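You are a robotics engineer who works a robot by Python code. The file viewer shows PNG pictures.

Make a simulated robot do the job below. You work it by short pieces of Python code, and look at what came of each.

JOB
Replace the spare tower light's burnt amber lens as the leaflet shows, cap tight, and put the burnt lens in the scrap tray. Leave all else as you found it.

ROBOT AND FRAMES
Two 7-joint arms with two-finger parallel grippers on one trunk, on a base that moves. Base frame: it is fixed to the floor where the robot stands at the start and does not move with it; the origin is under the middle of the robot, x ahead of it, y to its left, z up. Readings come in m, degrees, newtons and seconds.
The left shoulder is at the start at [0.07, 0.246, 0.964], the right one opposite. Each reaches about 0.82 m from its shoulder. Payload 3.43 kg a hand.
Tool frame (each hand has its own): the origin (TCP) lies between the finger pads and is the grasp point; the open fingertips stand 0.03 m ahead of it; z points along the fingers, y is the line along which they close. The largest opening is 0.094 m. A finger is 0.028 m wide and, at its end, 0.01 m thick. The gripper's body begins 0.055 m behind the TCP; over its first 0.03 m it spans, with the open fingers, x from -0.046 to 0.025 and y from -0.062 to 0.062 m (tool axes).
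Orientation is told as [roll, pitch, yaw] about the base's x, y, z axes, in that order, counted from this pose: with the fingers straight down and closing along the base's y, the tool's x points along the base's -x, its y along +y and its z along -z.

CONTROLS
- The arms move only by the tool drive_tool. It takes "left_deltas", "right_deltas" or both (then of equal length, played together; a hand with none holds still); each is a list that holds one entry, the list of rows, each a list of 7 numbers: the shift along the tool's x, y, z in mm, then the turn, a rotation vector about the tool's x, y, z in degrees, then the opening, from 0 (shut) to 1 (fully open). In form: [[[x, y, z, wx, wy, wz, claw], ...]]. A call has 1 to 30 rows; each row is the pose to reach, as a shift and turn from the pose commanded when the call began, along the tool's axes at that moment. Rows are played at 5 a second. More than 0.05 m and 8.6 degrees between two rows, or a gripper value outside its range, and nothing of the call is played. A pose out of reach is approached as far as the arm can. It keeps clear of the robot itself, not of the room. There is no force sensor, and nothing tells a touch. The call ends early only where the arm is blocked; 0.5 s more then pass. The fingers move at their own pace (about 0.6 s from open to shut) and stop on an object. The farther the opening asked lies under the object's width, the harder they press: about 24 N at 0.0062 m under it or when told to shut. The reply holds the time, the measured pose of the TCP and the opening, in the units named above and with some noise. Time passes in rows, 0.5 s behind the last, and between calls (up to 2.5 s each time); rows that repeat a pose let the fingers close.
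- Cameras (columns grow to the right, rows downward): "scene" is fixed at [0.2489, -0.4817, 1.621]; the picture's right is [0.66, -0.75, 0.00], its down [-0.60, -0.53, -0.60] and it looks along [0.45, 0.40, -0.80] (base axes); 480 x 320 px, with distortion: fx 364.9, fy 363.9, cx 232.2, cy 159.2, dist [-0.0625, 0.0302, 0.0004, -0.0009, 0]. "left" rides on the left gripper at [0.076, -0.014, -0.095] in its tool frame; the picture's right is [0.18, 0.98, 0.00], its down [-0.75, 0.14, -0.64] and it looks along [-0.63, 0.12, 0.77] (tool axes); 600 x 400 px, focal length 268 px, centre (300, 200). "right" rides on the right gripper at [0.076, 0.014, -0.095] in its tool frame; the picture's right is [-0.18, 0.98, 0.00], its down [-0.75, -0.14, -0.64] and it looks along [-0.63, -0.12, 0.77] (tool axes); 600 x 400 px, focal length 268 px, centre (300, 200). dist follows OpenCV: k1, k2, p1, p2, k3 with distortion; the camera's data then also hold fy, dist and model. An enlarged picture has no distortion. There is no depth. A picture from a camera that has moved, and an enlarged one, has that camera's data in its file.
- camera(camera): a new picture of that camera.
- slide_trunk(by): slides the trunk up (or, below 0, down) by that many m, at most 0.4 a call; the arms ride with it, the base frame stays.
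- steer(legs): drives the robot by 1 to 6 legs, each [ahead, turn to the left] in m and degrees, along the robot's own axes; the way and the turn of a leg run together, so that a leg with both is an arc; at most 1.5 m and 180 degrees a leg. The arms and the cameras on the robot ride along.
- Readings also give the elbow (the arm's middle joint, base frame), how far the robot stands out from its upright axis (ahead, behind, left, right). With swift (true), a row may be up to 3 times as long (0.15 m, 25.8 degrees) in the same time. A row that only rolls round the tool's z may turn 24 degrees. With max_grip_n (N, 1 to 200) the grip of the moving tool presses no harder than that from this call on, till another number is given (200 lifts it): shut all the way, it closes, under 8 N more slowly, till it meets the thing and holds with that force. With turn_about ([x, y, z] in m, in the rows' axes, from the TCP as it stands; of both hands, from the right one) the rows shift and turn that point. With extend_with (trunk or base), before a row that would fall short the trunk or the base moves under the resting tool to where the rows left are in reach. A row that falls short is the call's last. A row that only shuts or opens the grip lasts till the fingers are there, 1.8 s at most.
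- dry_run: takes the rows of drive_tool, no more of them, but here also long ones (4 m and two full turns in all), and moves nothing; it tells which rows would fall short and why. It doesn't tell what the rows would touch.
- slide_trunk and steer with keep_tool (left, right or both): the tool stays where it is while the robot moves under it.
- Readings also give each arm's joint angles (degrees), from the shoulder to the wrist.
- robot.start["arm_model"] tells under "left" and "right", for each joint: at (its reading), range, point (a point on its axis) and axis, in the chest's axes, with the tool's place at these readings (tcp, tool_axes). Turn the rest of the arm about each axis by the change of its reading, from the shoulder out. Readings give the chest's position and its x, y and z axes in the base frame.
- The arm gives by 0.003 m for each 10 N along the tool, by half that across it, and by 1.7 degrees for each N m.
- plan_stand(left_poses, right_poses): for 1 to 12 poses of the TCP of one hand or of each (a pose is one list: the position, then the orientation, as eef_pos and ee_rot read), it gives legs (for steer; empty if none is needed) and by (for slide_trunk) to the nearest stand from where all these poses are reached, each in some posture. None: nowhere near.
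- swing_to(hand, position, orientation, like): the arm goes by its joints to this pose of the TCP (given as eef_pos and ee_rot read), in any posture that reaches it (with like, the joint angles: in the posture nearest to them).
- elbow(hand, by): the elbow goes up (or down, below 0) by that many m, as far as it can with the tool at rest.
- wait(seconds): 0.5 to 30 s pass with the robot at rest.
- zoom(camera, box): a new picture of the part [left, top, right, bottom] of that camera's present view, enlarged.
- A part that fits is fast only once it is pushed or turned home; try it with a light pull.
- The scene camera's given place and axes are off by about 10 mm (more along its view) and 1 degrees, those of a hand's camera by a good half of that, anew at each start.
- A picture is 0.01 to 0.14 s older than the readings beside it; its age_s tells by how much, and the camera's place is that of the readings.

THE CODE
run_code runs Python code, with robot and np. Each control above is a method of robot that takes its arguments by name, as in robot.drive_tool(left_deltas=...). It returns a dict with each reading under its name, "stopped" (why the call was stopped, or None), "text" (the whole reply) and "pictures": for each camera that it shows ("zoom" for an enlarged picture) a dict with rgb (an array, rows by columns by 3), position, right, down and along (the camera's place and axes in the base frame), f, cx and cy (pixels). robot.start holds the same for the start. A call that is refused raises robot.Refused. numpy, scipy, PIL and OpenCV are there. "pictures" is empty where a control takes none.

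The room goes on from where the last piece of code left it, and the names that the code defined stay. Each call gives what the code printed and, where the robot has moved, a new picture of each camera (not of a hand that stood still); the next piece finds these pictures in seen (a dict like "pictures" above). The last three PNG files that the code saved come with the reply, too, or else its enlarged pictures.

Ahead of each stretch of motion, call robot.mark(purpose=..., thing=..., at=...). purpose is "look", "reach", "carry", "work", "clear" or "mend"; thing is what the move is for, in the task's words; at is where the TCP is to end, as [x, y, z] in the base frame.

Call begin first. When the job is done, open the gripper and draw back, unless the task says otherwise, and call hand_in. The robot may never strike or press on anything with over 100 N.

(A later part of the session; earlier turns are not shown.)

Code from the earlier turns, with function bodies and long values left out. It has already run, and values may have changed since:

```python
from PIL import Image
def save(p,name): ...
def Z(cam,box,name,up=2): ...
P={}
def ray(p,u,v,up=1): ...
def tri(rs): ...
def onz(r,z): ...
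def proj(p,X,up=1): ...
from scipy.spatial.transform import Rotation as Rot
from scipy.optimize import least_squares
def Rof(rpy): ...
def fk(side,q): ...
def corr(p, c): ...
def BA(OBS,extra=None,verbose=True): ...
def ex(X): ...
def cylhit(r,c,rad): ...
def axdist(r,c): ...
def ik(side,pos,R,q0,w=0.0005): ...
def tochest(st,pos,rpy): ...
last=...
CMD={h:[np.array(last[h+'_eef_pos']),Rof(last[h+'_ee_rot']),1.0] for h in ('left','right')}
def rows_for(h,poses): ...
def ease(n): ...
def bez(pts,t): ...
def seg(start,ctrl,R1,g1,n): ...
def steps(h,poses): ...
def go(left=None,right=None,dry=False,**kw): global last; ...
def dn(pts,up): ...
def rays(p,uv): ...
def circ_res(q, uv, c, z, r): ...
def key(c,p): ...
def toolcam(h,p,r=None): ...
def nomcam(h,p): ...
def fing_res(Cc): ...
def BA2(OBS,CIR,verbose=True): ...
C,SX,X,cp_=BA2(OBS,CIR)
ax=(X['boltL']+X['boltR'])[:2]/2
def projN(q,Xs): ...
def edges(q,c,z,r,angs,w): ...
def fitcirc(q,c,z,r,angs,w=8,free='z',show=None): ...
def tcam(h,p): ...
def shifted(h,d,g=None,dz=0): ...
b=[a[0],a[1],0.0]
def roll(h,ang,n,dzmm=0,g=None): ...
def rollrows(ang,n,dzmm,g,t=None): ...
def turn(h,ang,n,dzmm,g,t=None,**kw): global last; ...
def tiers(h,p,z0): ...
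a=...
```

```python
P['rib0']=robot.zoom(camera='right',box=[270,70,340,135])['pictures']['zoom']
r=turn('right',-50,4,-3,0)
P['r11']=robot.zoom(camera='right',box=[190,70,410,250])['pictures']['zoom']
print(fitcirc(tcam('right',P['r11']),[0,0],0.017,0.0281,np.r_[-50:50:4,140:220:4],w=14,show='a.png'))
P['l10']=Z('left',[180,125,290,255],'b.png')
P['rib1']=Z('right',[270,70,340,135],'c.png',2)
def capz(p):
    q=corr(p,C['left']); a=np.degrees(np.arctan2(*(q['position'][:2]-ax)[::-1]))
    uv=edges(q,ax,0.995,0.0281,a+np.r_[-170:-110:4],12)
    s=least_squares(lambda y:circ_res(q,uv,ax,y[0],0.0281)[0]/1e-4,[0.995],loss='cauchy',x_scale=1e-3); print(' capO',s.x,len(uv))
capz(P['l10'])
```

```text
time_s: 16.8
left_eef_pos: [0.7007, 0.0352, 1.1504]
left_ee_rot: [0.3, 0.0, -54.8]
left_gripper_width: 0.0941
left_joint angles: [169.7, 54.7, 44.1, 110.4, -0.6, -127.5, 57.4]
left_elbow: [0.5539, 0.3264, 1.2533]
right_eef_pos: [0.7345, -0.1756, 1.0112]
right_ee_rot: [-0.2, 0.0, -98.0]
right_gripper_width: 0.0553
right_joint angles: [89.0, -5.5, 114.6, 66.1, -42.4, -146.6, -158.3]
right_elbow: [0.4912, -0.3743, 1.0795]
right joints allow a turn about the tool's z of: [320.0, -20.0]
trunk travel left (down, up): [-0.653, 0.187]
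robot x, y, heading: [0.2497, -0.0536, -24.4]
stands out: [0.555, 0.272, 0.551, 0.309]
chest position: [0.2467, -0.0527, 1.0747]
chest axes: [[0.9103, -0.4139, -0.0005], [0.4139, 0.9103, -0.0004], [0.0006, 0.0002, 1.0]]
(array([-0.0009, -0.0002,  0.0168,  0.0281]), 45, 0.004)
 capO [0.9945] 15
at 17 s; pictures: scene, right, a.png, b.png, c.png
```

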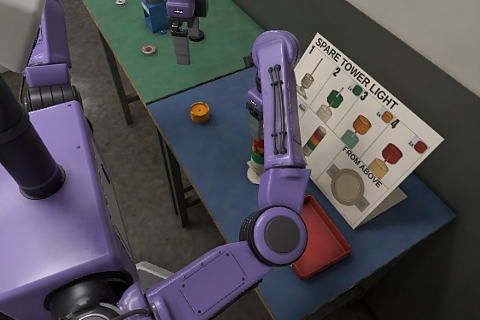

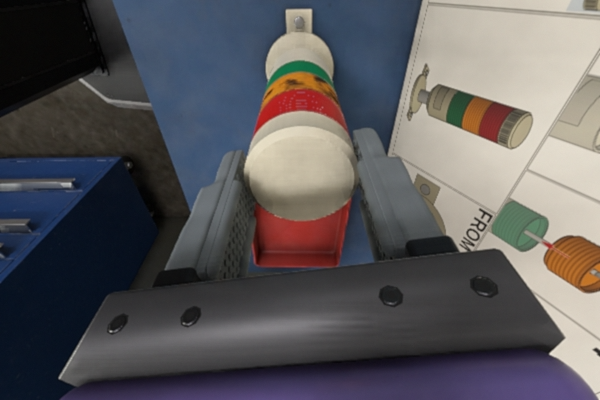

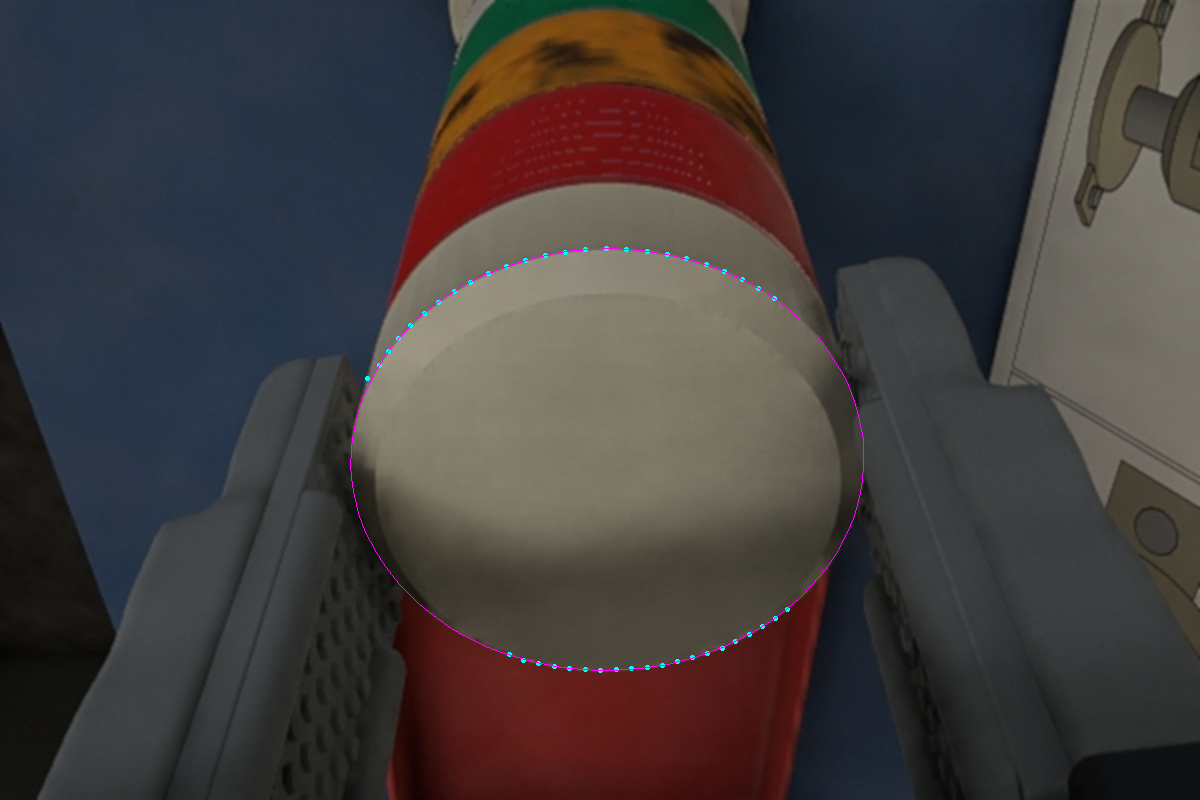

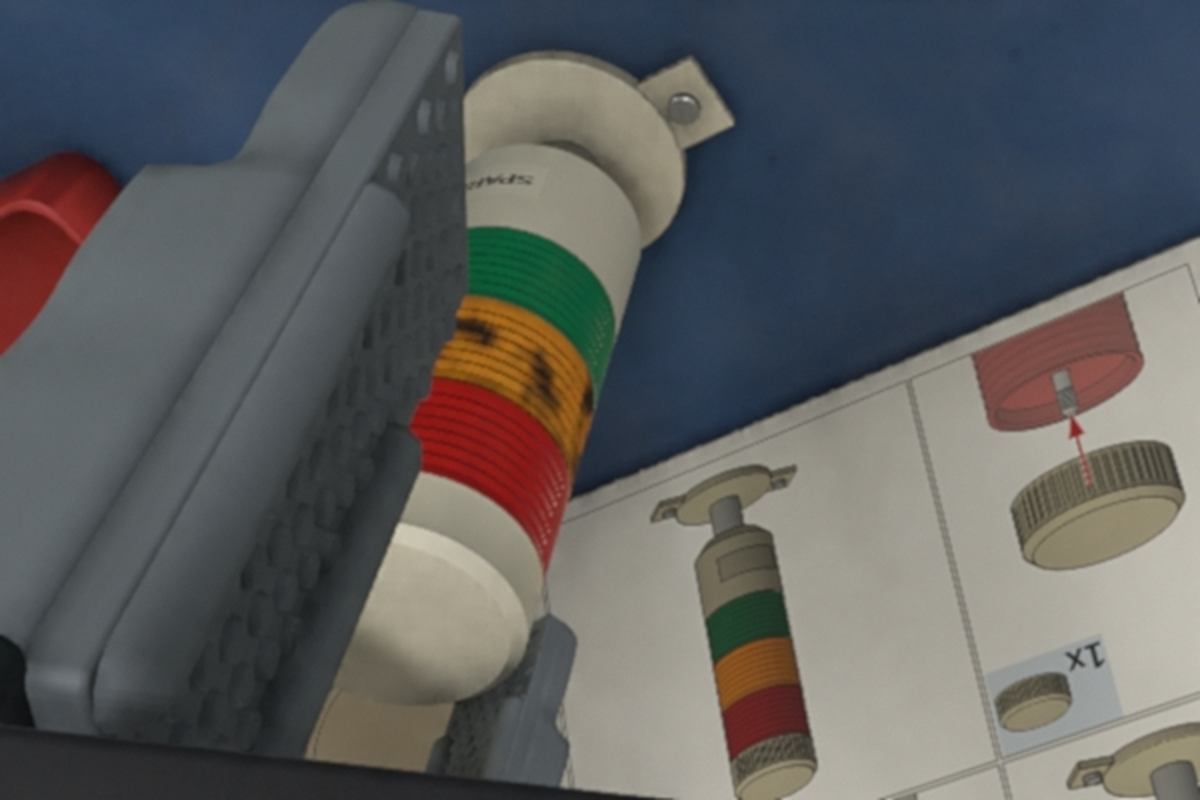

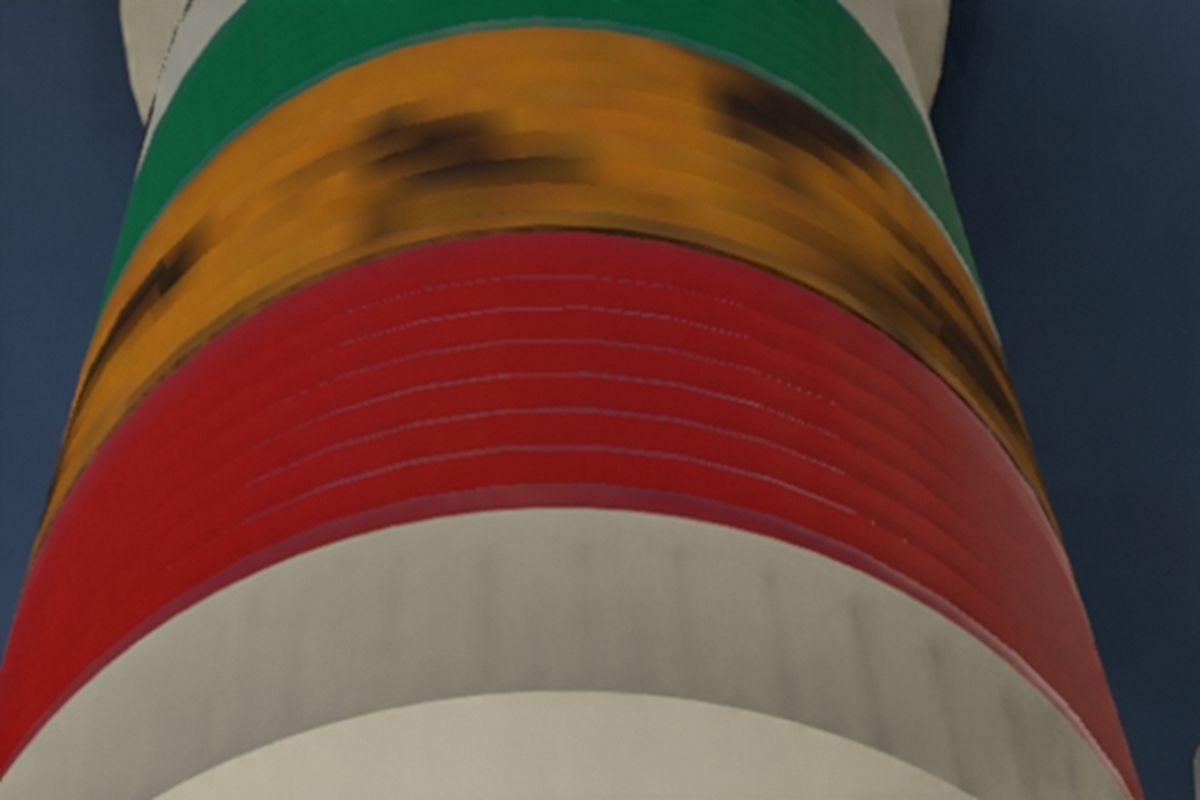

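```python
robot.mark(purpose='work',thing='tower light cap (new grip to unscrew further)',at=[0.7336,-0.1765,1.0103])
rows=[[0,0,3.5,0,0,0,0.76]]+[[0,0,3.5,0,0,float(340*t),0.76] for t in ease(19)]
r=robot.drive_tool(right_deltas=[rows]); last=r; CMD['right']=shifted('right',[0,0,3.5],0.76,340); print(r['text'])
P['r12']=robot.zoom(camera='right',box=[190,70,410,250])['pictures']['zoom']
print(fitcirc(tcam('right',P['r12']),[0,0],0.017,0.0281,np.r_[-50:50:4,140:220:4],w=14,show='a.png'))
```

```text
time_s: 21.3
left_eef_pos: [0.7003, 0.0353, 1.1505]
left_ee_rot: [0.3, 0.0, -54.8]
left_gripper_width: 0.0941
left_joint angles: [169.8, 54.5, 44.1, 110.0, -0.2, -127.8, 57.5]
left_elbow: [0.5549, 0.3235, 1.2523]
right_eef_pos: [0.7339, -0.1759, 1.013]
right_ee_rot: [0.0, 0.0, -78.1]
right_gripper_width: 0.071
right_joint angles: [138.2, -15.0, 44.6, 65.7, 6.3, -89.2, 128.6]
right_elbow: [0.4307, -0.3038, 1.2626]
right joints allow a turn about the tool's z of: [0.0, -360.0]
trunk travel left (down, up): [-0.653, 0.187]
robot x, y, heading: [0.2498, -0.0536, -24.4]
stands out: [0.55, 0.272, 0.55, 0.313]
chest position: [0.246, -0.052, 1.0728]
chest axes: [[0.9103, -0.414, -0.0001], [0.414, 0.9103, -0.0004], [0.0003, 0.0003, 1.0]]
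(array([-0.0011, -0.0004,  0.0178,  0.0281]), 41, 0.004)
at 21 s; pictures: scene, right, a.png
```

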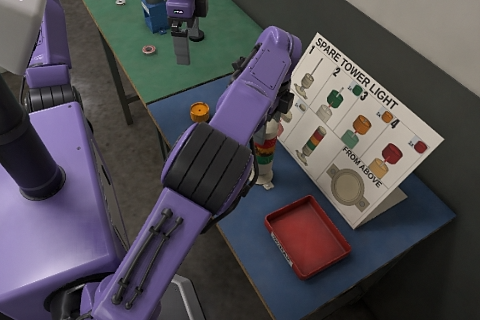

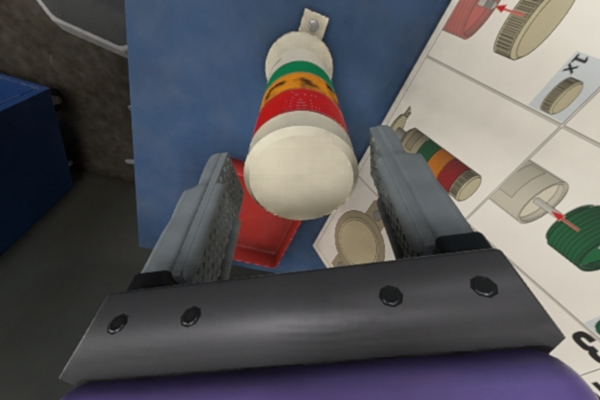

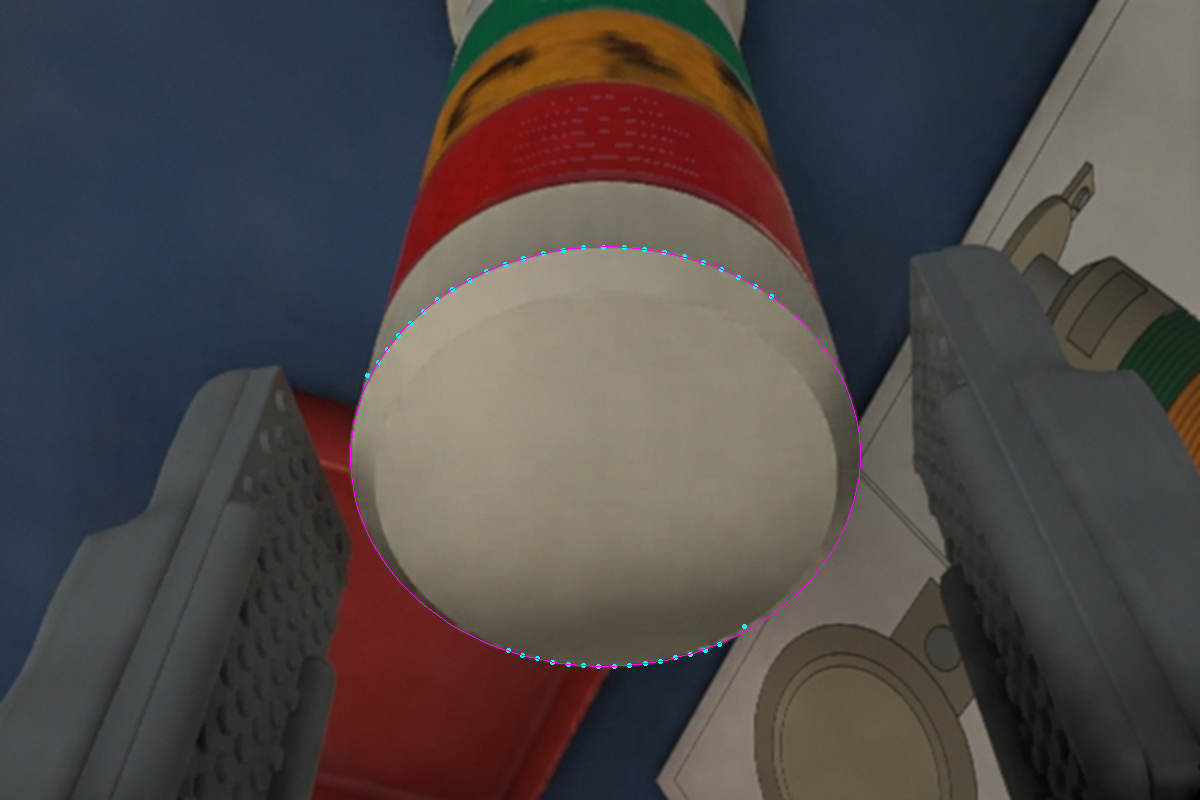

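```python
robot.mark(purpose='work',thing='tower light cap (unscrew)',at=[0.7336,-0.1765,1.013])
rows=[[0,0,1.2,0,0,0,0.64],[0,0,1.2,0,0,0,0.0]]+[[0,0,float(1.2-3.5*t),0,0,float(-170*t),0.0] for t in ease(10)]
r=robot.drive_tool(right_deltas=[rows]); last=r; CMD['right']=shifted('right',[0,0,1.2-3.5],0,-170); print(r['text'],CMD['right'][0])
P['r13']=robot.zoom(camera='right',box=[190,70,410,250])['pictures']['zoom']
print(fitcirc(tcam('right',P['r13']),[0,0],0.017,0.0281,np.r_[-50:50:4,140:220:4],w=14,show='a.png'))
P['l11']=Z('left',[180,125,290,255],'b.png'); capz(P['l11'])
P['rib2']=Z('right',[270,70,340,135],'c.png',2)
```

```text
time_s: 24.3
left_eef_pos: [0.7004, 0.0356, 1.1515]
left_ee_rot: [0.3, 0.0, -54.8]
left_gripper_width: 0.0941
left_joint angles: [169.7, 54.7, 44.1, 110.4, -0.6, -127.5, 57.4]
left_elbow: [0.5529, 0.3261, 1.2517]
right_eef_pos: [0.7336, -0.1746, 1.012]
right_ee_rot: [-0.1, -0.1, 92.1]
right_gripper_width: 0.0545
right_joint angles: [113.0, -2.3, 81.5, 65.7, -29.0, -111.2, -13.8]
right_elbow: [0.4681, -0.3786, 1.1844]
right joints allow a turn about the tool's z of: [170.0, -190.0]
trunk travel left (down, up): [-0.653, 0.187]
robot x, y, heading: [0.2497, -0.0535, -24.4]
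stands out: [0.55, 0.272, 0.551, 0.309]
chest position: [0.2456, -0.0531, 1.0733]
chest axes: [[0.9102, -0.4141, 0.0002], [0.4141, 0.9102, -0.0003], [-0.0001, 0.0004, 1.0]] [ 0.7321 -0.1766  1.0126]
(array([-0.0006, -0.0001,  0.0179,  0.0281]), 41, 0.009)
 capO [0.9916] 14
at 24 s; pictures: scene, right, a.png, b.png, c.png
```

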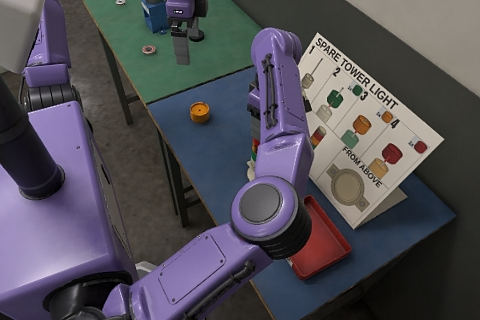

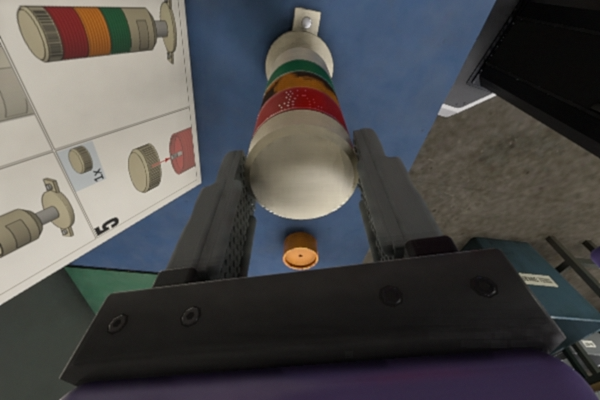

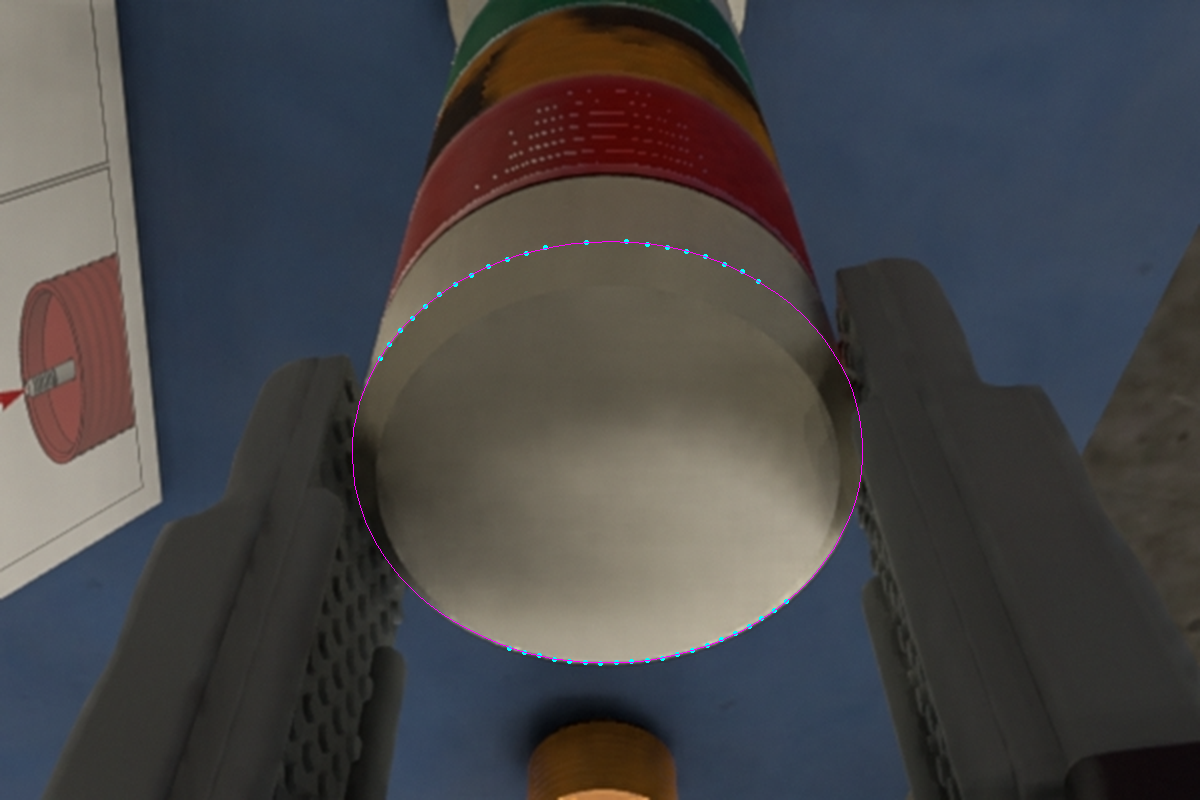

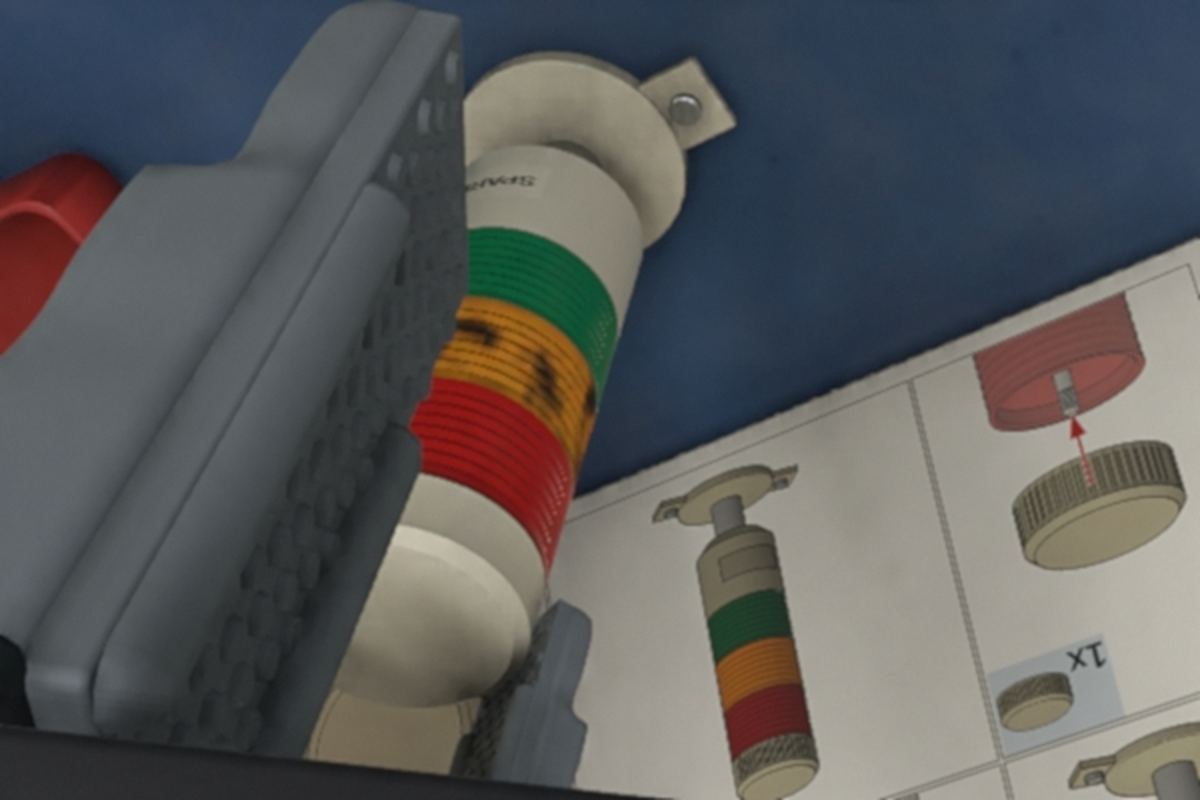

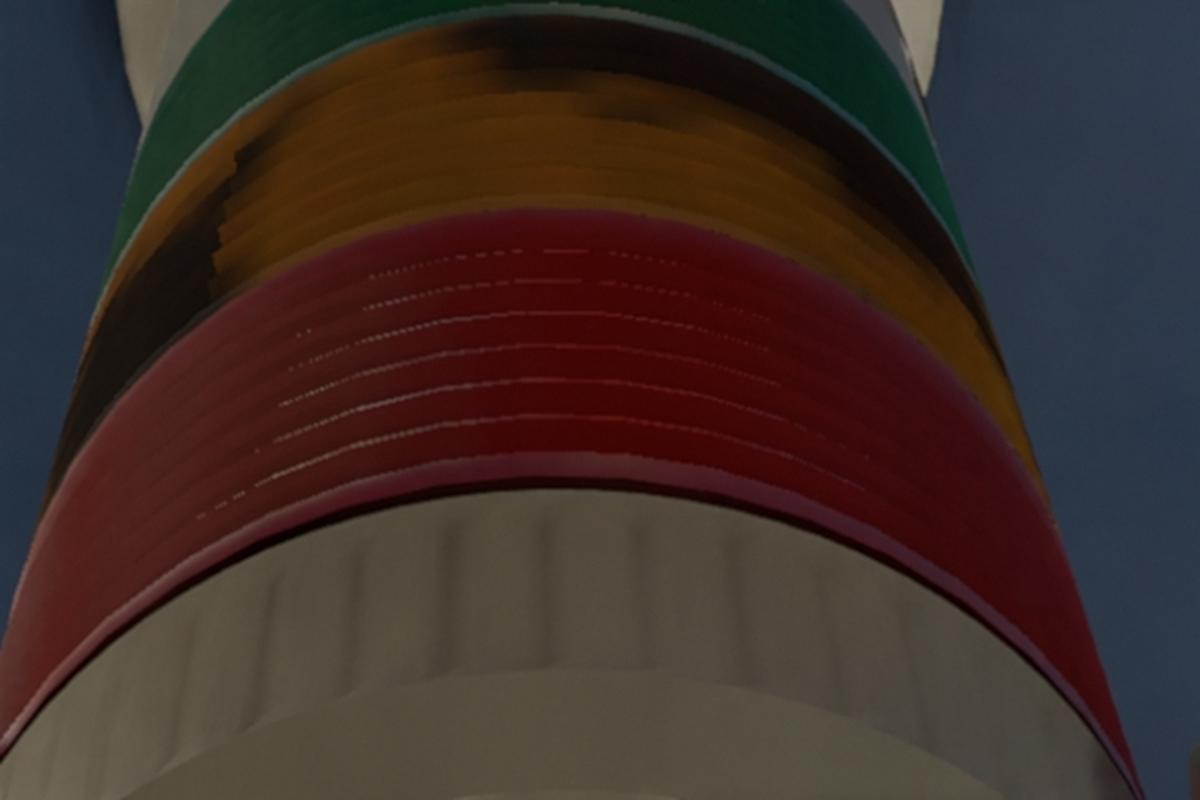

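```python
r=turn('right',-175,10,-4,0); print(CMD['right'][0])
P['r14']=robot.zoom(camera='right',box=[190,70,410,250])['pictures']['zoom']
print(fitcirc(tcam('right',P['r14']),[0,0],0.0175,0.0281,np.r_[-50:50:4,140:220:4],w=14,show='a.png'))
P['l12']=Z('left',[180,125,290,255],'b.png')
P['rib3']=Z('right',[270,70,340,135],'c.png',2)
```

```text
time_s: 26.8
left_eef_pos: [0.7008, 0.0353, 1.1514]
left_ee_rot: [0.3, 0.0, -54.8]
left_gripper_width: 0.0941
left_joint angles: [169.9, 54.3, 44.1, 109.8, 0.1, -128.0, 57.5]
left_elbow: [0.5514, 0.3229, 1.2463]
right_eef_pos: [0.7338, -0.1769, 1.0136]
right_ee_rot: [0.0, -0.2, -93.1]
right_gripper_width: 0.0545
right_joint angles: [88.8, -6.1, 116.1, 65.6, -41.6, -149.2, -161.4]
right_elbow: [0.4921, -0.3706, 1.077]
right joints allow a turn about the tool's z of: [330.0, -20.0]
trunk travel left (down, up): [-0.653, 0.187]
robot x, y, heading: [0.2498, -0.0536, -24.4]
stands out: [0.555, 0.272, 0.549, 0.309]
chest position: [0.2467, -0.0521, 1.0707]
chest axes: [[0.9102, -0.4141, -0.0001], [0.4141, 0.9102, -0.0001], [0.0002, 0.0001, 1.0]]
[ 0.7321 -0.1766  1.0166]
(array([-0.0006, -0.0002,  0.0179,  0.0281]), 45, 0.003)
at 27 s; pictures: scene, right, a.png, b.png, c.png
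```

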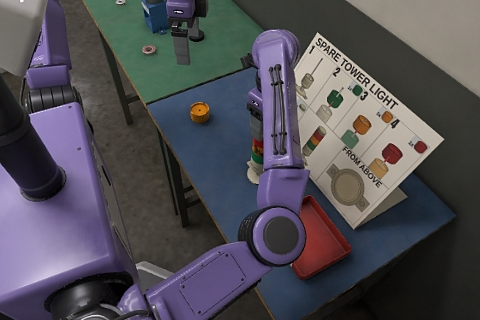

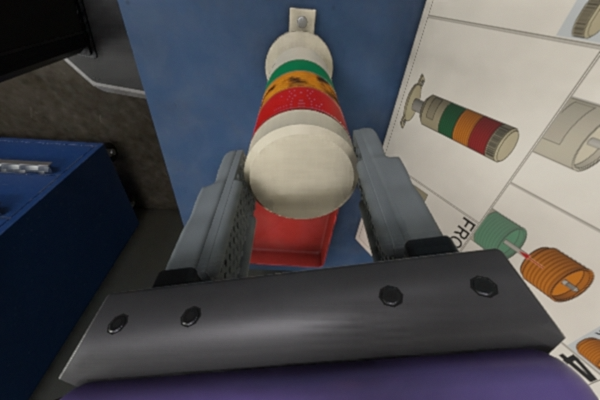

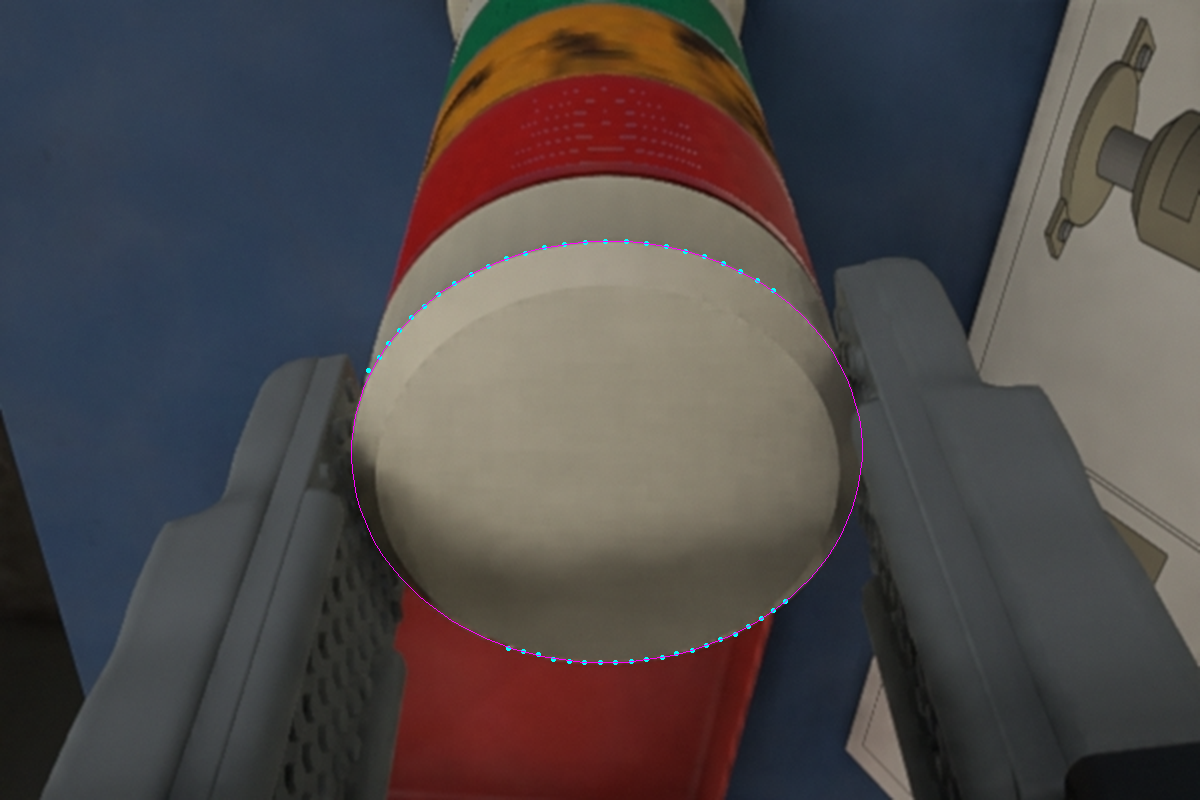

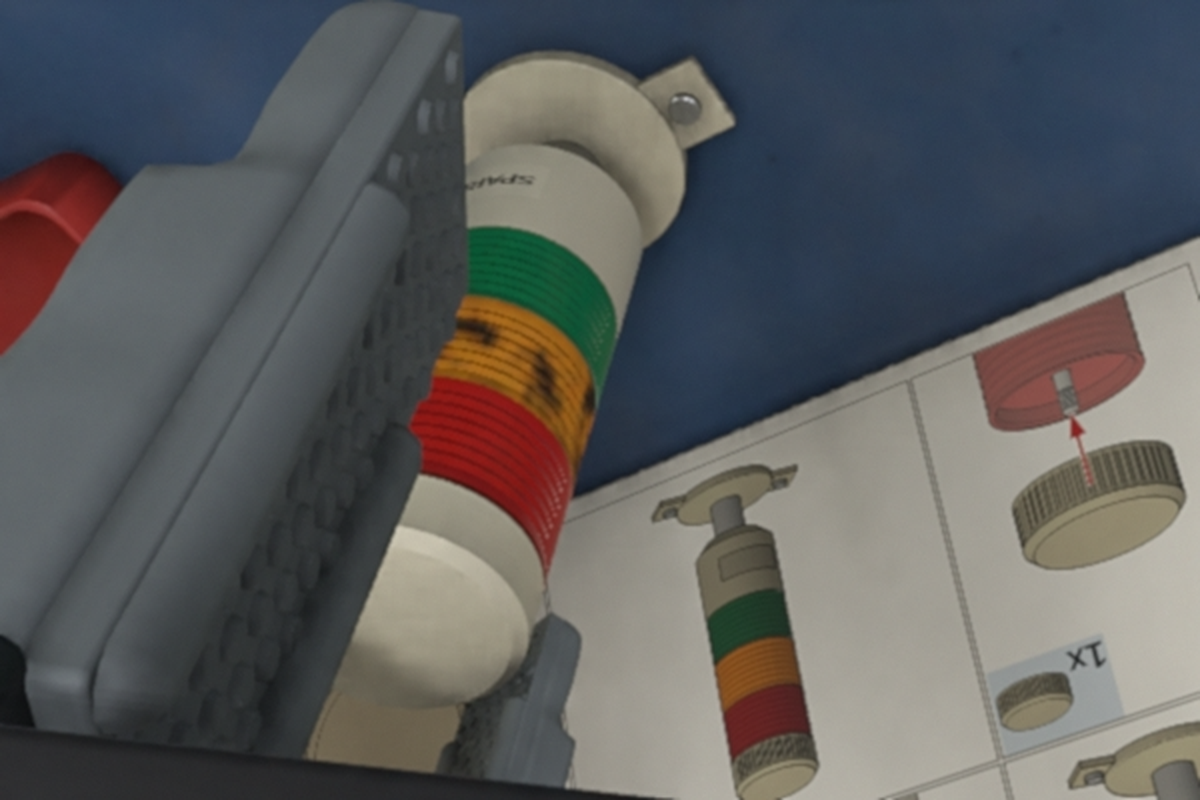

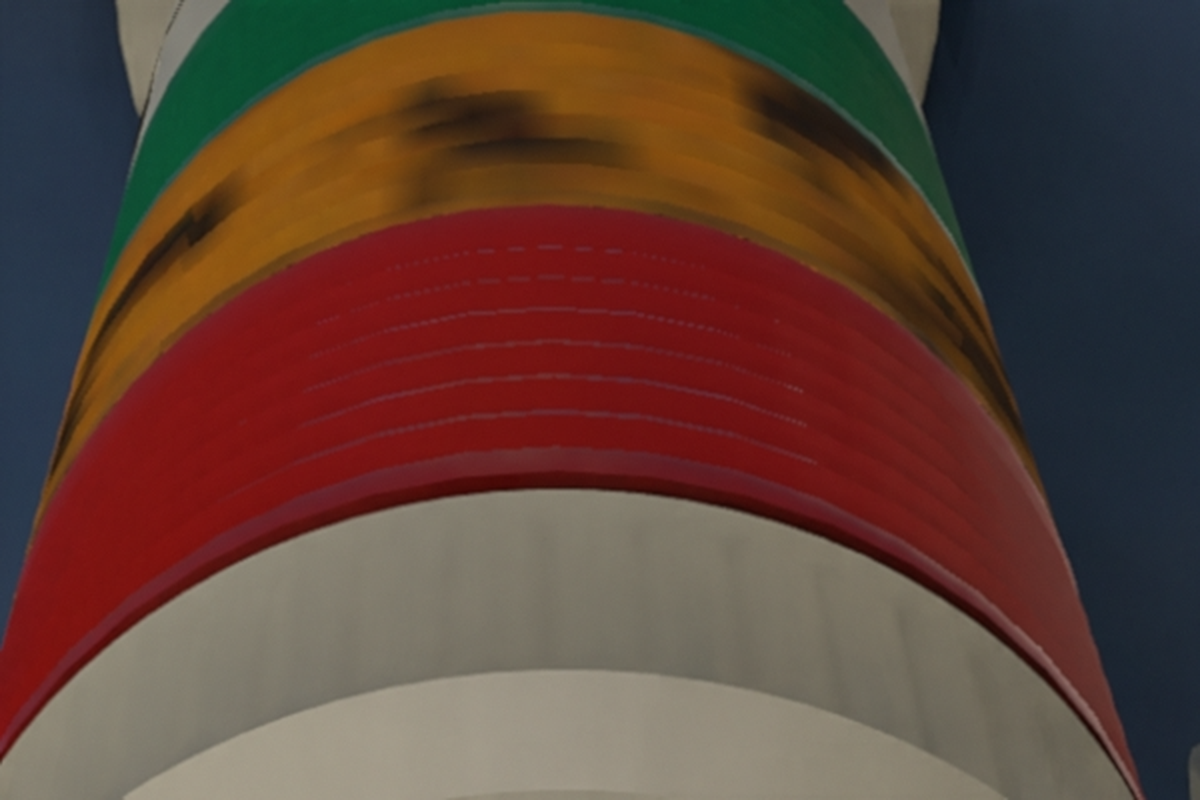

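```python
def zfit(q,c,z,r,angs,w):
    for ww in (w,2.5):
        uv=edges(q,c,z,r,angs,ww)
        z=least_squares(lambda y:circ_res(q,uv,c,y[0],r)[0]/1e-4,[z],loss='cauchy',x_scale=1e-3).x[0]
    return z
for k,ang in (('l8',0),('l9',320),('l10',370),('l11',540),('l12',715)):
    q=corr(P[k],C['left']); a=np.degrees(np.arctan2(*(q['position'][:2]-ax)[::-1]))
    zs=[zfit(q,ax,z,0.0281,a+an,4) for z,an in ((0.9935,np.r_[-25:25:2]),(0.977,np.r_[5:40:2]),(0.9444,np.r_[-25:25:2]),(0.9116,np.r_[-25:25:2]),(0.8803,np.r_[-25:25:2]))]
    zf=zfit(q,ax,0.994,0.0281,a+np.r_[165:200:2],5)
    print(ang,((np.r_[zf,zs]-zs[-1])*1000).round(2))
```

```text
0 [112.36 111.84  95.72  64.06  31.36   0.  ]
320 [110.77 112.58  96.47  64.01  31.37   0.  ]
370 [113.59 113.    96.71  64.06  31.29   0.  ]
540 [114.5  113.96  99.58  64.54  31.49   0.  ]
715 [114.95 114.47  99.42  64.54  31.44   0.  ]
at 27 s; pictures: none, as the robot has not moved
```

```python
robot.mark(purpose='work',thing='tower light cap (unscrew)',at=[0.7336,-0.1765,1.016])
rows=[[0,0,5.5,0,0,0,0.76]]+[[0,0,5.5,0,0,float(345*t),0.76] for t in ease(19)]+[[0,0,5.5,0,0,345.,0.0]]
r=robot.drive_tool(right_deltas=[rows]); last=r; CMD['right']=shifted('right',[0,0,5.5],0,345); print(r['right_eef_pos'],r['right_gripper_width'],r['stopped'],CMD['right'][0])
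p=robot.zoom(camera='right',box=[190,70,410,250])['pictures']['zoom']
x=fitcirc(tcam('right',p),[0,0],0.017,0.0281,np.r_[-50:50:4,140:220:4],w=14); print(x)
assert r['stopped'] is None and 0.053<r['right_gripper_width']<0.057
r=turn('right',-170,10,-5,0); print(CMD['right'][0])
P['r15']=robot.zoom(camera='right',box=[190,70,410,250])['pictures']['zoom']
print(fitcirc(tcam('right',P['r15']),[0,0],0.017,0.0281,np.r_[-50:50:4,140:220:4],w=14,show='a.png'))
P['l13']=Z('left',[180,125,290,255],'b.png')
def capgap(p,z0=0.995):
    q=corr(p,C['left']); a=np.degrees(np.arctan2(*(q['position'][:2]-ax)[::-1]))
    zs=[zfit(q,ax,z,0.0281,a+an,w) for z,an,w in ((z0,np.r_[165:200:2],8),(z0,np.r_[-25:25:2],5),(0.9444,np.r_[-25:25:2],4),(0.9116,np.r_[-25:25:2],4),(0.8803,np.r_[-25:25:2],4))]
    print(((np.array(zs)-zs[-1])*1000).round(2))
capgap(P['l13'],0.996)
```

```text
[0.7339, -0.1766, 1.0148] 0.0549 None [ 0.7321 -0.1766  1.0111]
(array([-0.001 , -0.0001,  0.0184,  0.0281]), 41, 0.003)
time_s: 34.6
left_eef_pos: [0.7022, 0.0359, 1.1504]
left_ee_rot: [0.2, 0.0, -54.8]
left_gripper_width: 0.0941
left_joint angles: [169.8, 54.5, 44.1, 110.0, -0.2, -127.8, 57.5]
left_elbow: [0.5546, 0.3217, 1.2518]
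right_eef_pos: [0.7334, -0.175, 1.0151]
right_ee_rot: [-0.2, -0.1, 92.3]
right_gripper_width: 0.0549
right_joint angles: [113.1, -1.9, 82.2, 66.1, -29.1, -111.8, -13.4]
right_elbow: [0.4671, -0.3836, 1.1807]
right joints allow a turn about the tool's z of: [170.0, -190.0]
trunk travel left (down, up): [-0.653, 0.187]
robot x, y, heading: [0.2497, -0.0536, -24.3]
stands out: [0.55, 0.272, 0.55, 0.309]
chest position: [0.2475, -0.0534, 1.0719]
chest axes: [[0.9103, -0.4139, -0.0008], [0.4139, 0.9103, -0.0007], [0.001, 0.0003, 1.0]]
[ 0.7321 -0.1766  1.0161]
(array([-0.0011, -0.0001,  0.0186,  0.0281]), 40, 0.006)
[114.98 114.62  64.38  31.41   0.  ]
at 35 s; pictures: scene, right, a.png, b.png
```

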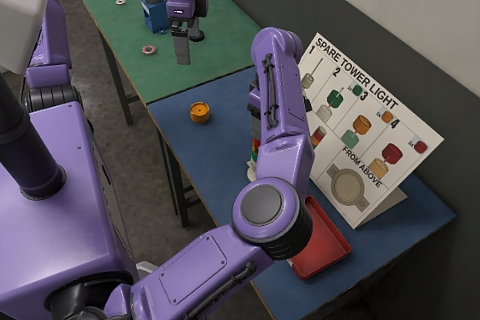

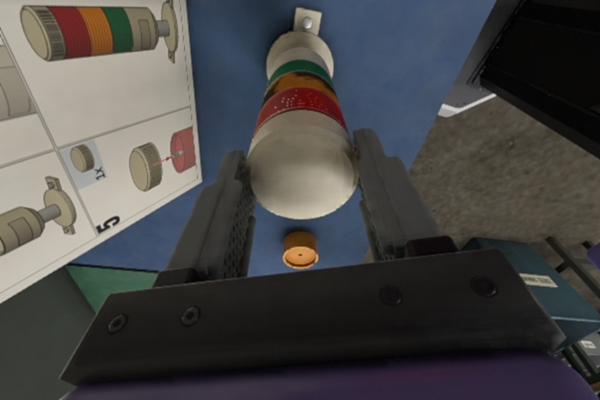

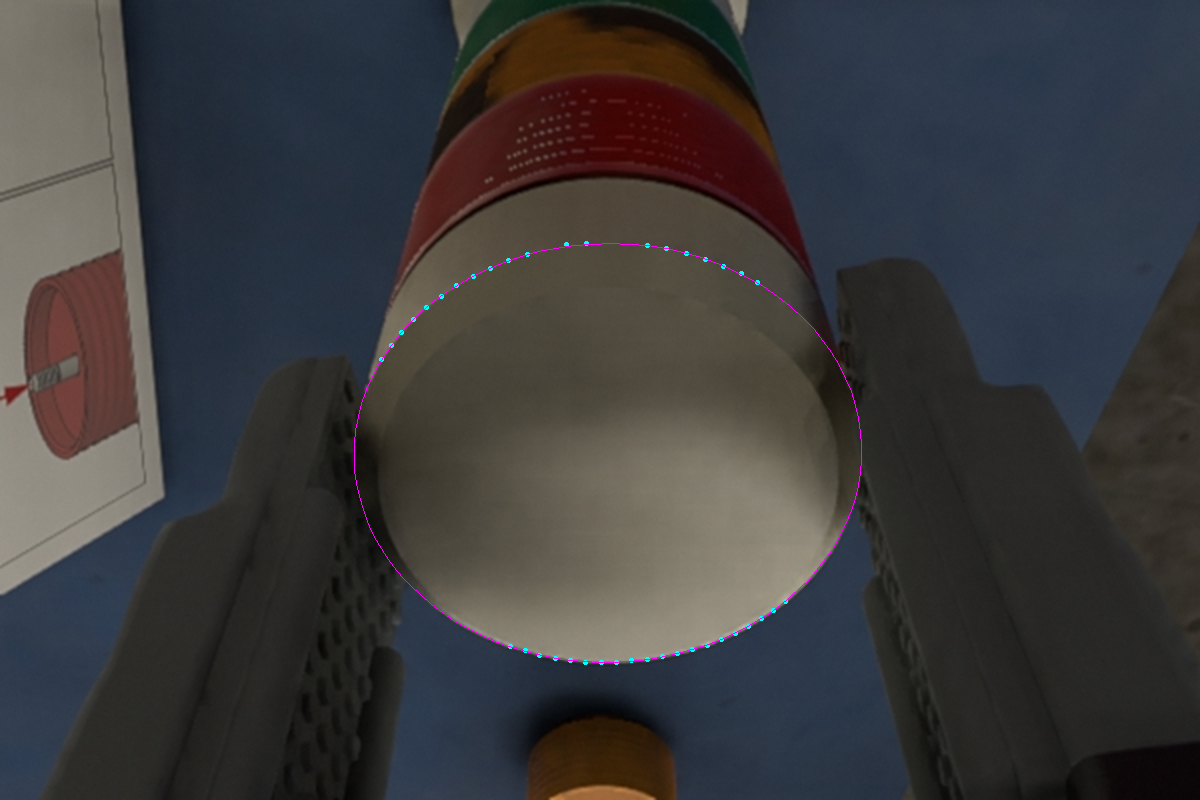

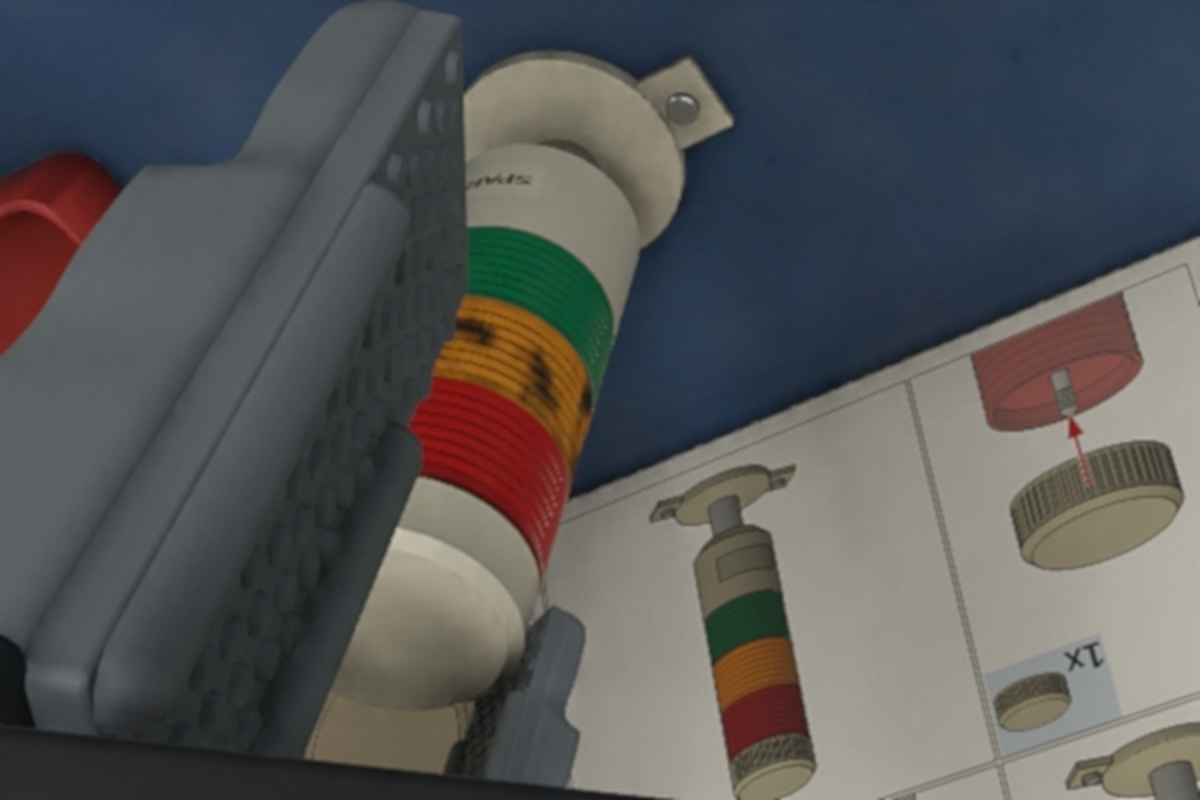

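```python
P['rib4']=Z('right',[270,70,340,135],'c.png',2)
A=np.asarray(P['rib2']['rgb']);B=np.asarray(P['rib4']['rgb'])
im=np.concatenate([A[:,:300],B[:,300:]],1); Image.fromarray(np.clip(im*1.6,0,255).astype(np.uint8)).resize((1200,800),Image.LANCZOS).save('a.png')
Z('scene',[240,105,290,175],'b.png',3)
```

```text
at 35 s; pictures: c.png, a.png, b.png
```

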